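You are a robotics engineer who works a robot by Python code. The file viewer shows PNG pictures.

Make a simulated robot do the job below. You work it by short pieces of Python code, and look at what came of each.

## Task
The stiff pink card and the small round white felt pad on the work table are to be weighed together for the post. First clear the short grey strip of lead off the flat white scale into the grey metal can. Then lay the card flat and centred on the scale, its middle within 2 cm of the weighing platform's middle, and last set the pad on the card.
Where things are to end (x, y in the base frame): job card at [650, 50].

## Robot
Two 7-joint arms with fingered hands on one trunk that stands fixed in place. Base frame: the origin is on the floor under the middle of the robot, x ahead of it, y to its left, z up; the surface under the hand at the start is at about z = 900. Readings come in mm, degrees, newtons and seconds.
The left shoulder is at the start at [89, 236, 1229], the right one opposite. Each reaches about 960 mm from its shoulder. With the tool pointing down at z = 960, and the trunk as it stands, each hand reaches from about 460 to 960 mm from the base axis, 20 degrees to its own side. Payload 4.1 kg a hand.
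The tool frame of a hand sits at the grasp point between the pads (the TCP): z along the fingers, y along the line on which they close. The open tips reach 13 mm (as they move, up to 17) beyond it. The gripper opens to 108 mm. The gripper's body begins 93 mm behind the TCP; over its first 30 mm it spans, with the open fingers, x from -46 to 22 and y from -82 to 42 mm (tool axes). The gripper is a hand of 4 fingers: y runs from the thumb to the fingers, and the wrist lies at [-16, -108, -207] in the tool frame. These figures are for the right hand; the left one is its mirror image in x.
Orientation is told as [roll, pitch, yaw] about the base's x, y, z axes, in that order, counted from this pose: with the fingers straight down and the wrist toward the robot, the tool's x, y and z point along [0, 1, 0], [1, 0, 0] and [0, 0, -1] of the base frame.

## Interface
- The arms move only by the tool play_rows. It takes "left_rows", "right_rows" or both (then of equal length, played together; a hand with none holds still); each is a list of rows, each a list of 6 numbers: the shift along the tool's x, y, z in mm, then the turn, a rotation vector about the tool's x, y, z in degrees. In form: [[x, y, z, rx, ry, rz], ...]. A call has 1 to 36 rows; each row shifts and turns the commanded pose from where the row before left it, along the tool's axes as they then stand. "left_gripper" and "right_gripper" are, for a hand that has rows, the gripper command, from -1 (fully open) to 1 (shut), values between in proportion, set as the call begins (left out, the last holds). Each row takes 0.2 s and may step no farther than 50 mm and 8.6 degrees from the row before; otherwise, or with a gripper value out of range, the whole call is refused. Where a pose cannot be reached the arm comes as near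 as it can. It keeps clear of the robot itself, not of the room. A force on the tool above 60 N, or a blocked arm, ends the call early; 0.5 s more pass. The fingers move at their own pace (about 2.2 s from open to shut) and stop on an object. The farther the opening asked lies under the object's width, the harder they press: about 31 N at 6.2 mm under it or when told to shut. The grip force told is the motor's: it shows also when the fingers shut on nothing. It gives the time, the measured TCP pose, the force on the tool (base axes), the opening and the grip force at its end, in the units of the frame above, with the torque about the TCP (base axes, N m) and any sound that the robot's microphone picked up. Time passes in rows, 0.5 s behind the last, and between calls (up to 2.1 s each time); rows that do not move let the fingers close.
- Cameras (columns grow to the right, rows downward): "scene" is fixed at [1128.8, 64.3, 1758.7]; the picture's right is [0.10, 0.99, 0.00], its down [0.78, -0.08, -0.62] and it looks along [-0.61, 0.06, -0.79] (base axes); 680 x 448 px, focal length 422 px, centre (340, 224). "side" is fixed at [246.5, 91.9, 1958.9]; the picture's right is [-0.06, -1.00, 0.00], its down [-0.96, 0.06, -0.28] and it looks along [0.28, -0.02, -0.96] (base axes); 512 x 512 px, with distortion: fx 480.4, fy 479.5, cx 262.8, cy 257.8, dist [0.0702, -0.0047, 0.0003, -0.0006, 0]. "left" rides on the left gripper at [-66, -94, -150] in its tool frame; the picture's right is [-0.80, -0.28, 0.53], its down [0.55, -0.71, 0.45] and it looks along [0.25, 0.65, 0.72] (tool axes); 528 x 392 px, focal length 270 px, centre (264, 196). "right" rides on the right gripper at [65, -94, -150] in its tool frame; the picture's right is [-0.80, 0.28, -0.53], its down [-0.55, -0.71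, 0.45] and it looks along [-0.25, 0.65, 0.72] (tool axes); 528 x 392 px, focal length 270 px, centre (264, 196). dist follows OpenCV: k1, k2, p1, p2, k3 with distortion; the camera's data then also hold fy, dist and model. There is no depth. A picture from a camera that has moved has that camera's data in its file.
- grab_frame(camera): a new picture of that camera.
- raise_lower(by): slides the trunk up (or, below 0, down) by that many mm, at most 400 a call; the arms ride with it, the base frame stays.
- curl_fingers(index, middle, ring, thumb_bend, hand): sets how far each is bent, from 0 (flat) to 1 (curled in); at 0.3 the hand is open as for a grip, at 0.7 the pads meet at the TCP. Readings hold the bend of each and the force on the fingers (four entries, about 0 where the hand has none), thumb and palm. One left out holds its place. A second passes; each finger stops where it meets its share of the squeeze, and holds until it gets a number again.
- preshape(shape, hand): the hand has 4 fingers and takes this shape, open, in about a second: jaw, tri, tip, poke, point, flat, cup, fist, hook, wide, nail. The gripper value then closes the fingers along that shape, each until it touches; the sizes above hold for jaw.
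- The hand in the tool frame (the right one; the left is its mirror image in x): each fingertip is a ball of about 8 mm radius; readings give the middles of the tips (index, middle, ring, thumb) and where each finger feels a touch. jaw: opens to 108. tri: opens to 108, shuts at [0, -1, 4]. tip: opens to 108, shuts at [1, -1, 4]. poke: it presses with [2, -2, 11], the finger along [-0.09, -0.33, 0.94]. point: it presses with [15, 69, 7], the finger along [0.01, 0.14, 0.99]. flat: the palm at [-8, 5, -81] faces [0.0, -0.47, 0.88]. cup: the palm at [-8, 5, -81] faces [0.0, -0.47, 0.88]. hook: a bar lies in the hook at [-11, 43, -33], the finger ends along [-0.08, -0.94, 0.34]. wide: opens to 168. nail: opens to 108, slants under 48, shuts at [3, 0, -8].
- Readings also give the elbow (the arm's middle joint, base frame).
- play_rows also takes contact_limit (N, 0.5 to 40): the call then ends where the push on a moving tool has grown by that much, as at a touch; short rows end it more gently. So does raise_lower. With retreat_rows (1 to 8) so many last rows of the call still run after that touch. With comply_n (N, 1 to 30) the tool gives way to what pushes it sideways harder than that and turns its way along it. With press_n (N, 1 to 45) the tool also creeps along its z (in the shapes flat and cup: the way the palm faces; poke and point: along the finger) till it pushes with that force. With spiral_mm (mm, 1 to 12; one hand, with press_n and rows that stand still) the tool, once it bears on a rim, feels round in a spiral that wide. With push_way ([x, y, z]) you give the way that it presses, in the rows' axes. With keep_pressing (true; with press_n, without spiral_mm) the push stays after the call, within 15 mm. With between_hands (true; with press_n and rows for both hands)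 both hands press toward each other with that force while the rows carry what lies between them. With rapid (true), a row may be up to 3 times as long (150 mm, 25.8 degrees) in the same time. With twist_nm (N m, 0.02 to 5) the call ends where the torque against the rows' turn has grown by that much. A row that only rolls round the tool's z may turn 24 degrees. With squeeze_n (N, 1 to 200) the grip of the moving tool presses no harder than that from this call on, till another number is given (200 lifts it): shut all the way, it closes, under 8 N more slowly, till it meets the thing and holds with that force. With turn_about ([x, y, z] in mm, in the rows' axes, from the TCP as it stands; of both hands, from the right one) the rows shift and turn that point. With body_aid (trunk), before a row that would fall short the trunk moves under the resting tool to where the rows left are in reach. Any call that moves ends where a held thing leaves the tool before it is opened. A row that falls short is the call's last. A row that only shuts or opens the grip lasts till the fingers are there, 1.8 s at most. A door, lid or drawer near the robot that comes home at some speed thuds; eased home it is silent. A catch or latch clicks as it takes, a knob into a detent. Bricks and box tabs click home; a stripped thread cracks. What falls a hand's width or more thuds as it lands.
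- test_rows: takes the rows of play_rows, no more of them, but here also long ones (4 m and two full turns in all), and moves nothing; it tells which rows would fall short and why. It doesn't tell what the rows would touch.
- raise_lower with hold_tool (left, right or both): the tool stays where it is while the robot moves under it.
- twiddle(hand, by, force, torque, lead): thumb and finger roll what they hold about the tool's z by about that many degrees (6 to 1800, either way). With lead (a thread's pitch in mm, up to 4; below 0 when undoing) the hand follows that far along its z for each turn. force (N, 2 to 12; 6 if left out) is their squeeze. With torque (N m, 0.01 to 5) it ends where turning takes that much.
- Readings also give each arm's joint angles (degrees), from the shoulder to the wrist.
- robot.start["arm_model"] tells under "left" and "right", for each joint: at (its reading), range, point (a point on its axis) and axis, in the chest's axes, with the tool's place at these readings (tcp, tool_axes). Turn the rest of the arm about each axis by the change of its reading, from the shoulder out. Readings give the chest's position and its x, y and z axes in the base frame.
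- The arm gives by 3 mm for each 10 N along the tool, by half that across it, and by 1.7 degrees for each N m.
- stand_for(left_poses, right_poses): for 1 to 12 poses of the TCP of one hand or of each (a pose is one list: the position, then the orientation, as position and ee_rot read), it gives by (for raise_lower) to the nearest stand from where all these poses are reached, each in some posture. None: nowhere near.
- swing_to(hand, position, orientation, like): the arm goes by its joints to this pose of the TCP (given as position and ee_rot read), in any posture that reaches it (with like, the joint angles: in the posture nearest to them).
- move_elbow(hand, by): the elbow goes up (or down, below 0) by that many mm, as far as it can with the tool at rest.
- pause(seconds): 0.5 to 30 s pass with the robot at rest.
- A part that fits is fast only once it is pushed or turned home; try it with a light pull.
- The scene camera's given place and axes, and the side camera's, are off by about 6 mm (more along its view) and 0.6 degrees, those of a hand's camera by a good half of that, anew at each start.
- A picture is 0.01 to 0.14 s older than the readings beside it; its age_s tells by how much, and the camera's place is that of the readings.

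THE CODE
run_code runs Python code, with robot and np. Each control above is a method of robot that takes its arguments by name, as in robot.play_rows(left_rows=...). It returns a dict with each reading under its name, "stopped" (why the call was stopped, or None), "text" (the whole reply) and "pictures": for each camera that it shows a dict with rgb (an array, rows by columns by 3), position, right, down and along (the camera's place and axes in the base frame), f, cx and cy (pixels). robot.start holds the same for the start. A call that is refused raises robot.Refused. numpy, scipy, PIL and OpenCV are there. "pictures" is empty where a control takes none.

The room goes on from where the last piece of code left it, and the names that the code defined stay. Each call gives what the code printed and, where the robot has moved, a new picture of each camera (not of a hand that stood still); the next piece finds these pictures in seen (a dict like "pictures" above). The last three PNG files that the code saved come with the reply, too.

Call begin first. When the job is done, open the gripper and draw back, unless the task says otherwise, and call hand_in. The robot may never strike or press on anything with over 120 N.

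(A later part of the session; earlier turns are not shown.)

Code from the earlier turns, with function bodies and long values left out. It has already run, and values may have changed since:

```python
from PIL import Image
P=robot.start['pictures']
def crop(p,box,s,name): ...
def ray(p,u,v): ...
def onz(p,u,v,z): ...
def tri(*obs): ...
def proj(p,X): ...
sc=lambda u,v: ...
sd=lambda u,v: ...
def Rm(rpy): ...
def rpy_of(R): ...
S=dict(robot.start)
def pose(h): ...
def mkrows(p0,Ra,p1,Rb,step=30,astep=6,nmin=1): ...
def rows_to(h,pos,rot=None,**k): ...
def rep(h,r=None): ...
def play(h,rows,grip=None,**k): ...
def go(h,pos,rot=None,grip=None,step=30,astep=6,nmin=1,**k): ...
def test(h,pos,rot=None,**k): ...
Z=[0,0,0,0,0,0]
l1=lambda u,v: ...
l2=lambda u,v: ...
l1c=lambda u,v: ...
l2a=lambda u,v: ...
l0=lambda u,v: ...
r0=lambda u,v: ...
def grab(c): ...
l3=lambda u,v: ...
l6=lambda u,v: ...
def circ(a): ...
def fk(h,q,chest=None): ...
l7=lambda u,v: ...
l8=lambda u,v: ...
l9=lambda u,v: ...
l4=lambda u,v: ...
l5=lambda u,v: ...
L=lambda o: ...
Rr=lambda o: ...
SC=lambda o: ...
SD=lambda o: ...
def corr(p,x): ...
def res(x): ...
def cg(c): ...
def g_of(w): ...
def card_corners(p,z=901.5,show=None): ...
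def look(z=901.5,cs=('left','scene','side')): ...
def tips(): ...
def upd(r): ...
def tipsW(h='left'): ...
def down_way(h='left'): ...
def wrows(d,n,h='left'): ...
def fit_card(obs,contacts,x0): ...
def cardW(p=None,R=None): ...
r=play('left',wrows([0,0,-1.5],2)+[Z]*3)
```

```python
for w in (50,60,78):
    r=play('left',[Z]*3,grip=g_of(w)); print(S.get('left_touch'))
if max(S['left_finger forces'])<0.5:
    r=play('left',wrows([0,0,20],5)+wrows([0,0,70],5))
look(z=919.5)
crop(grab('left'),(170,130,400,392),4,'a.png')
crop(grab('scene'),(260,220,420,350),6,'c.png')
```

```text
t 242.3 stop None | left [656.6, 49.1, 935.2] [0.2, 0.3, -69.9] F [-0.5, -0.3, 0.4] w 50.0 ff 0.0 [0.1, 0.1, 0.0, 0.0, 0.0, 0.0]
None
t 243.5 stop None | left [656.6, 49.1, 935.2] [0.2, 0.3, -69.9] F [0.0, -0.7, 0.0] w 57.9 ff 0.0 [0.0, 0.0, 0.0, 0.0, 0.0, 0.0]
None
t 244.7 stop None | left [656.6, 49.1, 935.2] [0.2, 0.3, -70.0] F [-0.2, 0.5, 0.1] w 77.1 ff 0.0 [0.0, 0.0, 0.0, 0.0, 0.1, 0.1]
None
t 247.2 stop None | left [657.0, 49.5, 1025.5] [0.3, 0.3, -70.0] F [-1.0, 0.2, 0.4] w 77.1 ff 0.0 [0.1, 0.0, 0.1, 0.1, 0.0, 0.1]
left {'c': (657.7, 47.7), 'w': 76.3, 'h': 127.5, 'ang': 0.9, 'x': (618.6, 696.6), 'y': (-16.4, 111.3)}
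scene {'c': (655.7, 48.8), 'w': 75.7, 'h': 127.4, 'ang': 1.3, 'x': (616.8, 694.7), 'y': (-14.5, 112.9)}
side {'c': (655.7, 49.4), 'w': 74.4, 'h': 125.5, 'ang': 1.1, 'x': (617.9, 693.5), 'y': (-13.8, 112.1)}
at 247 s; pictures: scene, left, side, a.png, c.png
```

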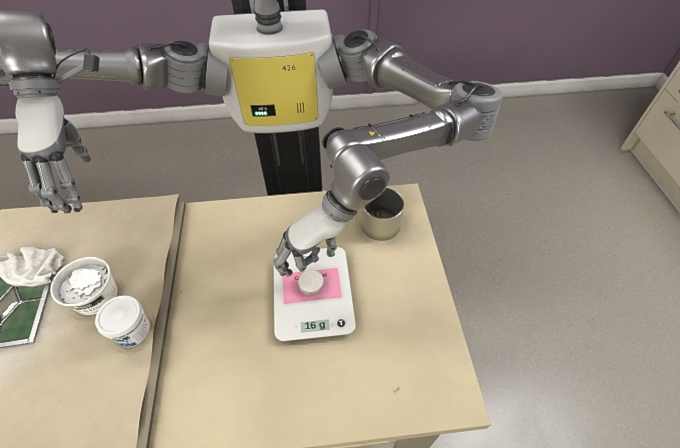

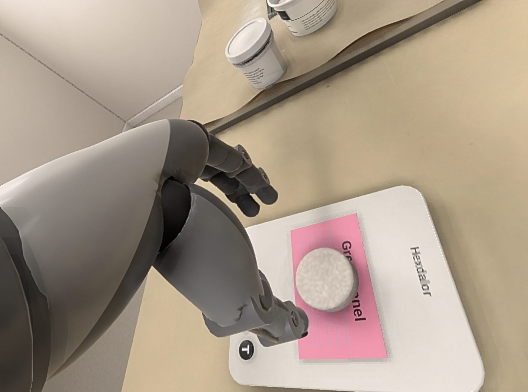

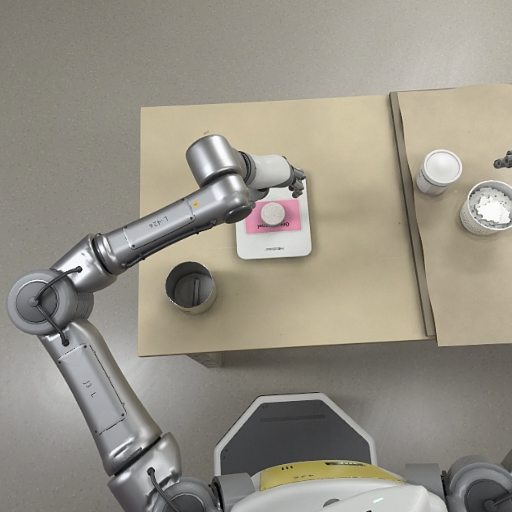

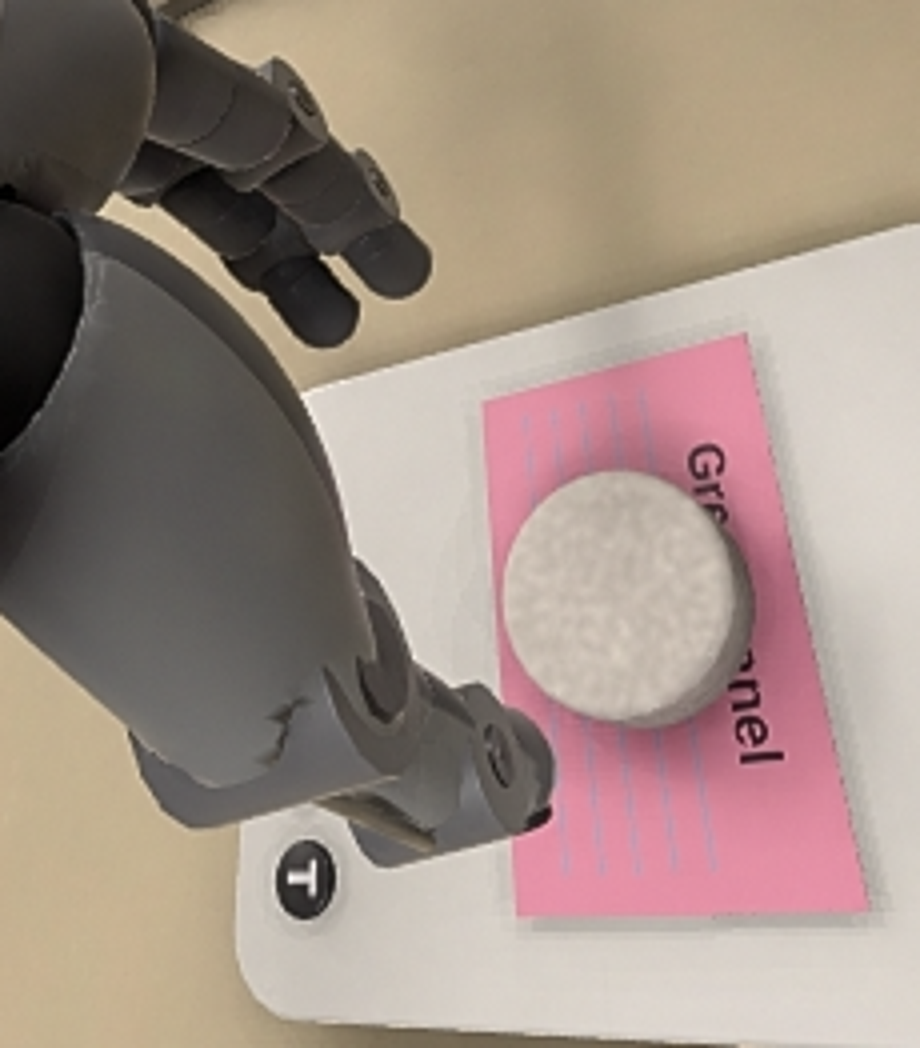

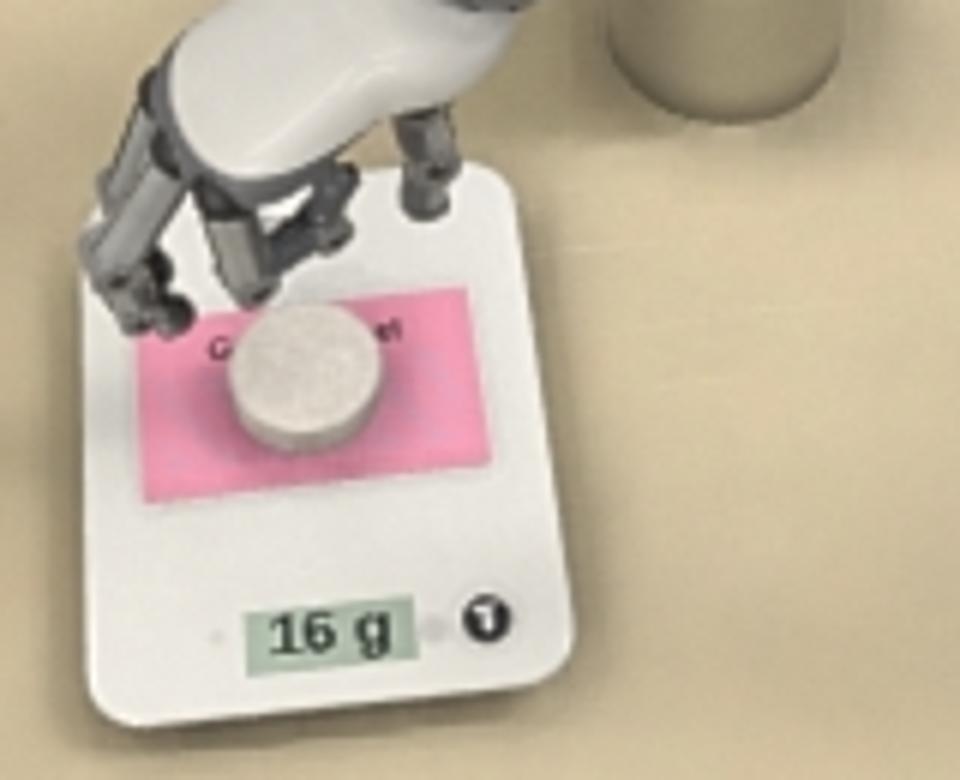

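```python
r=go('left',[640,110,1110],[0,0,-55],step=20,astep=5,grip=-1)
r=go('left',[560,350,1150],[0,0,0],step=22,astep=5)
r=upd(robot.raise_lower(by=100))
r=upd(robot.pause(seconds=2))
look(z=919.5,cs=('scene','side'))
ps,pc=cg('side'),cg('scene')
a=np.hstack([P['side']['rgb'][80:370,120:512],ps['rgb'][80:370,120:512]])
Image.fromarray(a).resize((a.shape[1]*2,a.shape[0]*2),Image.BICUBIC).save('a.png')
crop(ps,(155,155,330,325),6,'b.png')
crop(pc,(260,175,420,350),6,'c.png')
```

```text
t 248.9 stop None | left [638.9, 111.1, 1110.1] [-0.3, 0.0, -55.1] F [0.2, 0.2, -0.3] w 104.5 ff 0.1 [0.1, 0.0, 0.0, 0.1, 0.1, 0.1]
t 252.1 stop None | left [560.7, 350.0, 1148.5] [-0.1, 0.3, -0.1] F [0.7, 0.0, 0.1] w 104.5 ff 0.0 [0.0, 0.0, 0.0, 0.1, 0.0, 0.1]
scene {'c': (655.7, 48.8), 'w': 75.7, 'h': 127.3, 'ang': 1.3, 'x': (616.8, 694.7), 'y': (-14.4, 112.9)}
side {'c': (656.0, 49.4), 'w': 74.6, 'h': 125.6, 'ang': 1.1, 'x': (618.0, 693.5), 'y': (-13.8, 112.7)}
at 256 s; pictures: scene, right, left, side, a.png, b.png, c.png
```

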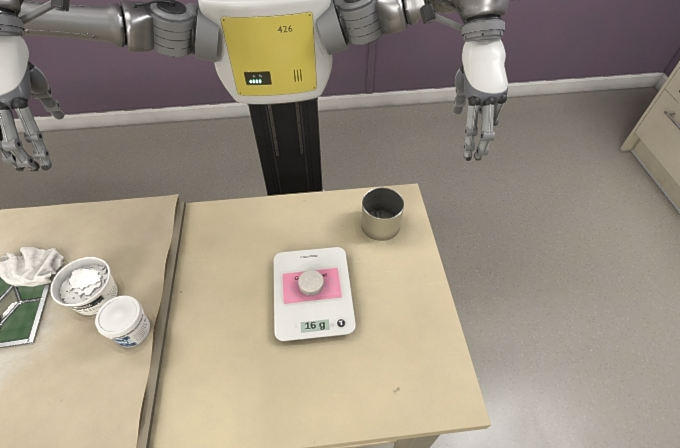

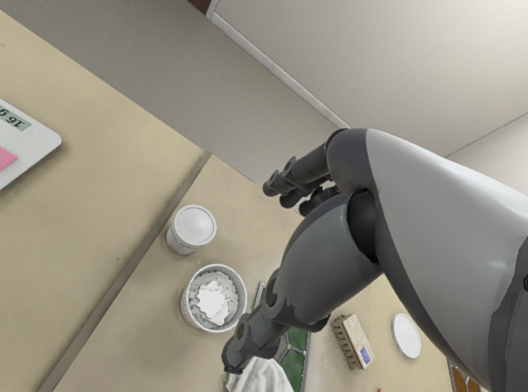

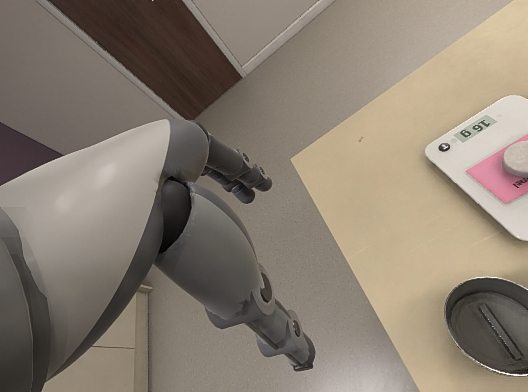

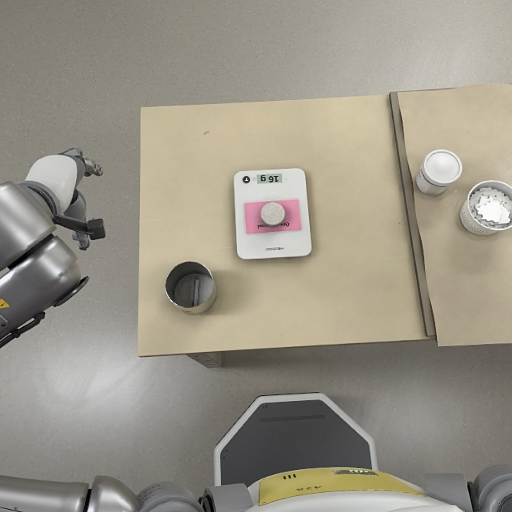

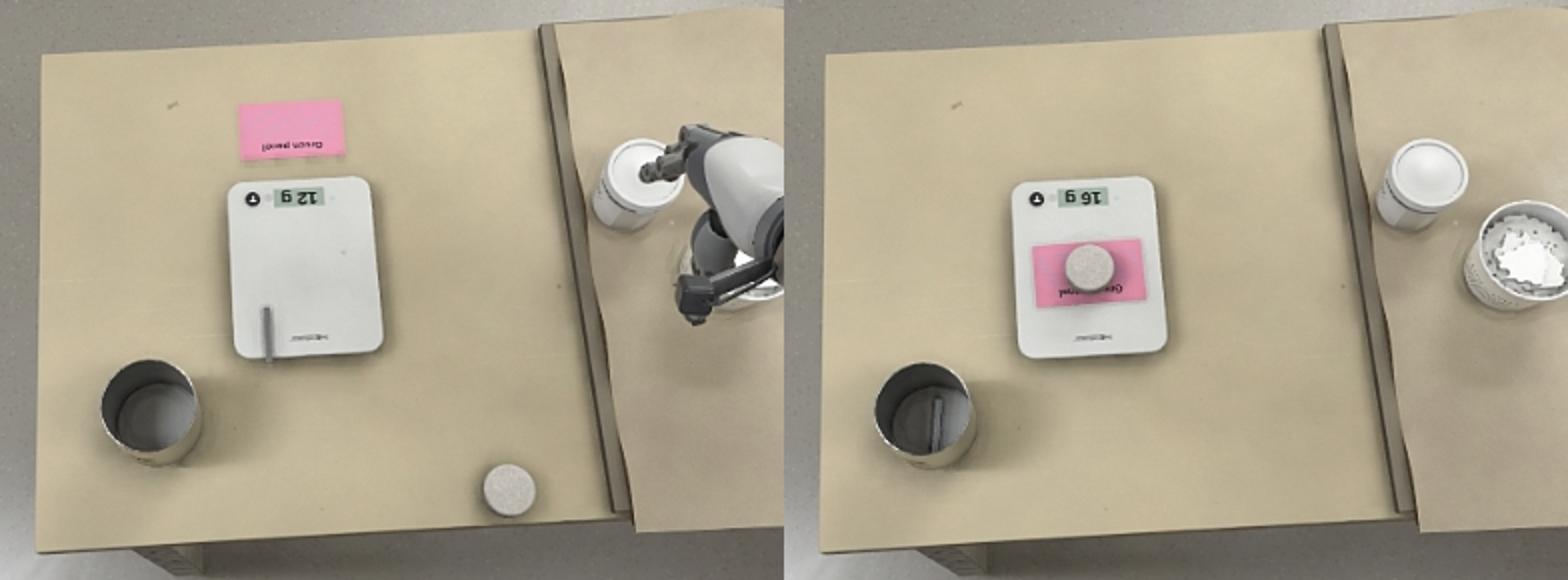

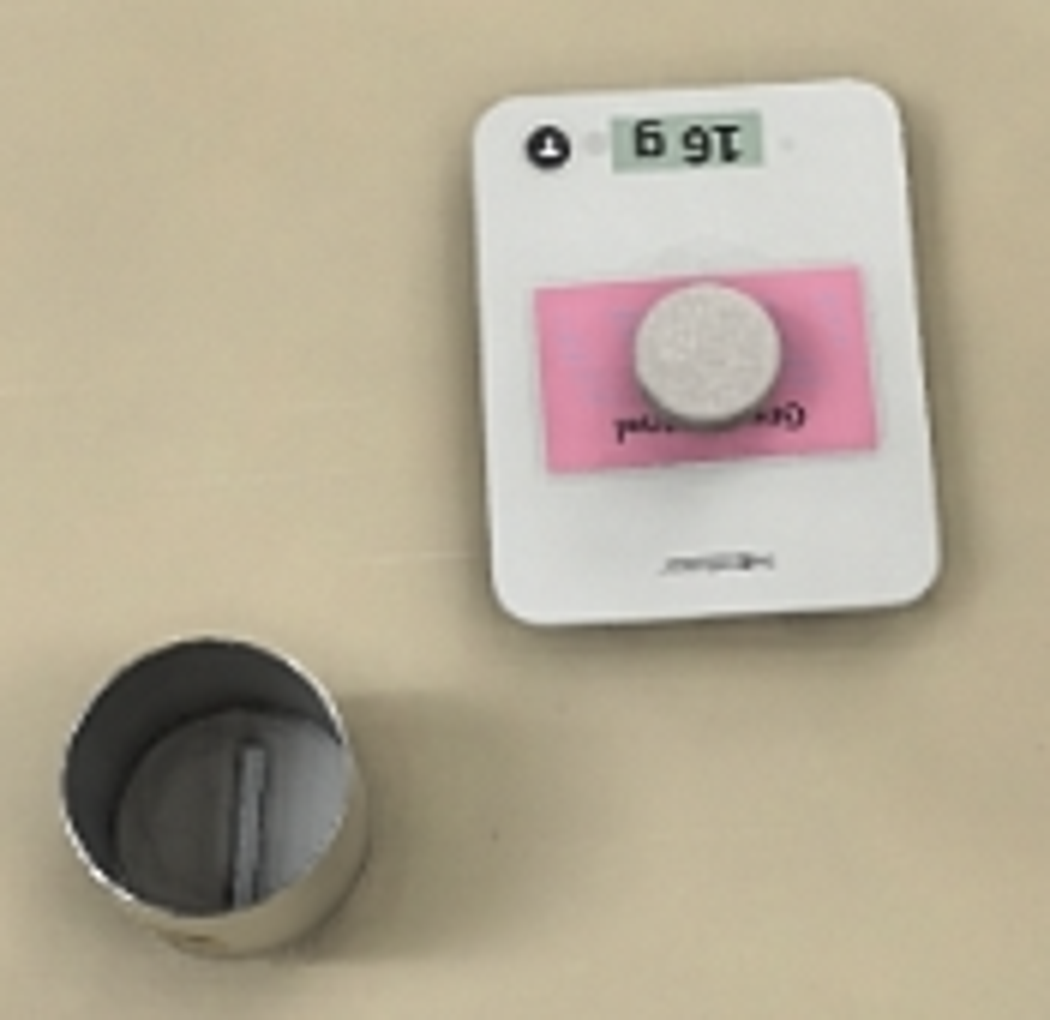

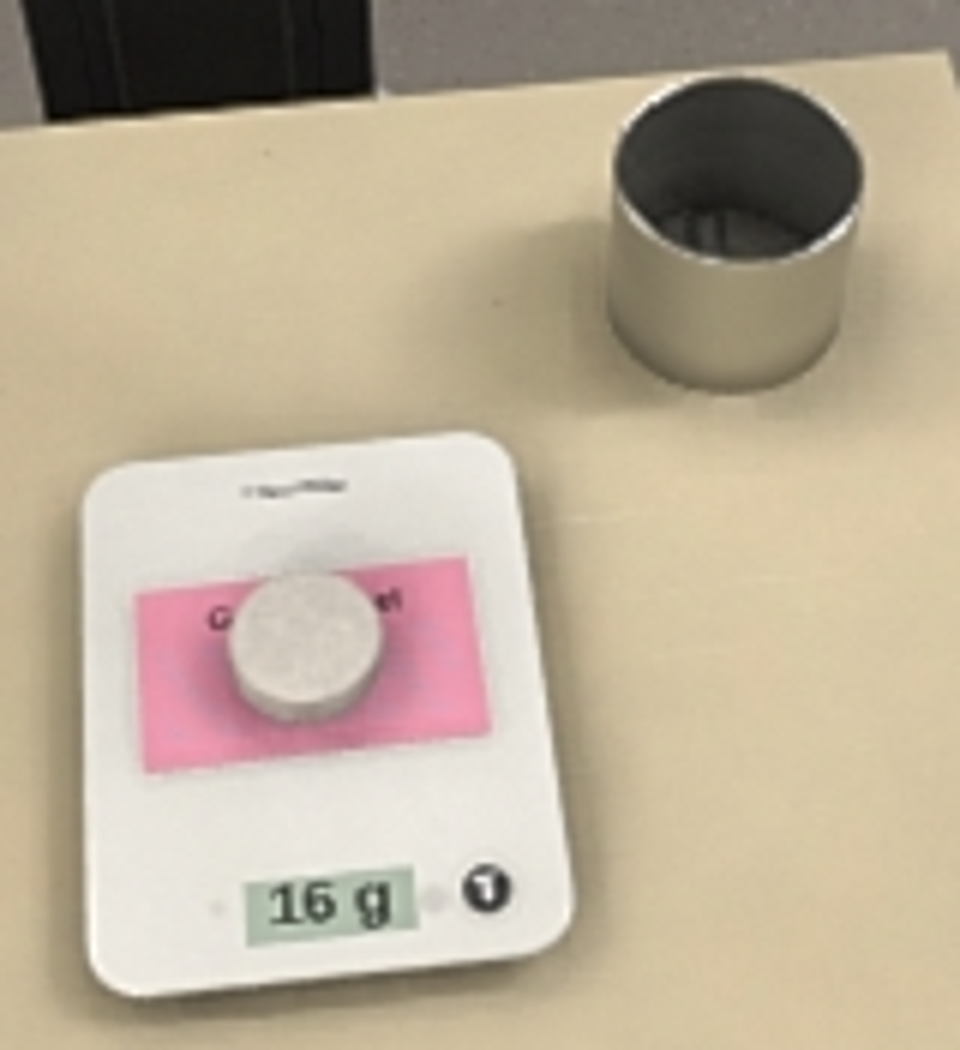

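Request:
hand_in()

```text
Handed in.
```

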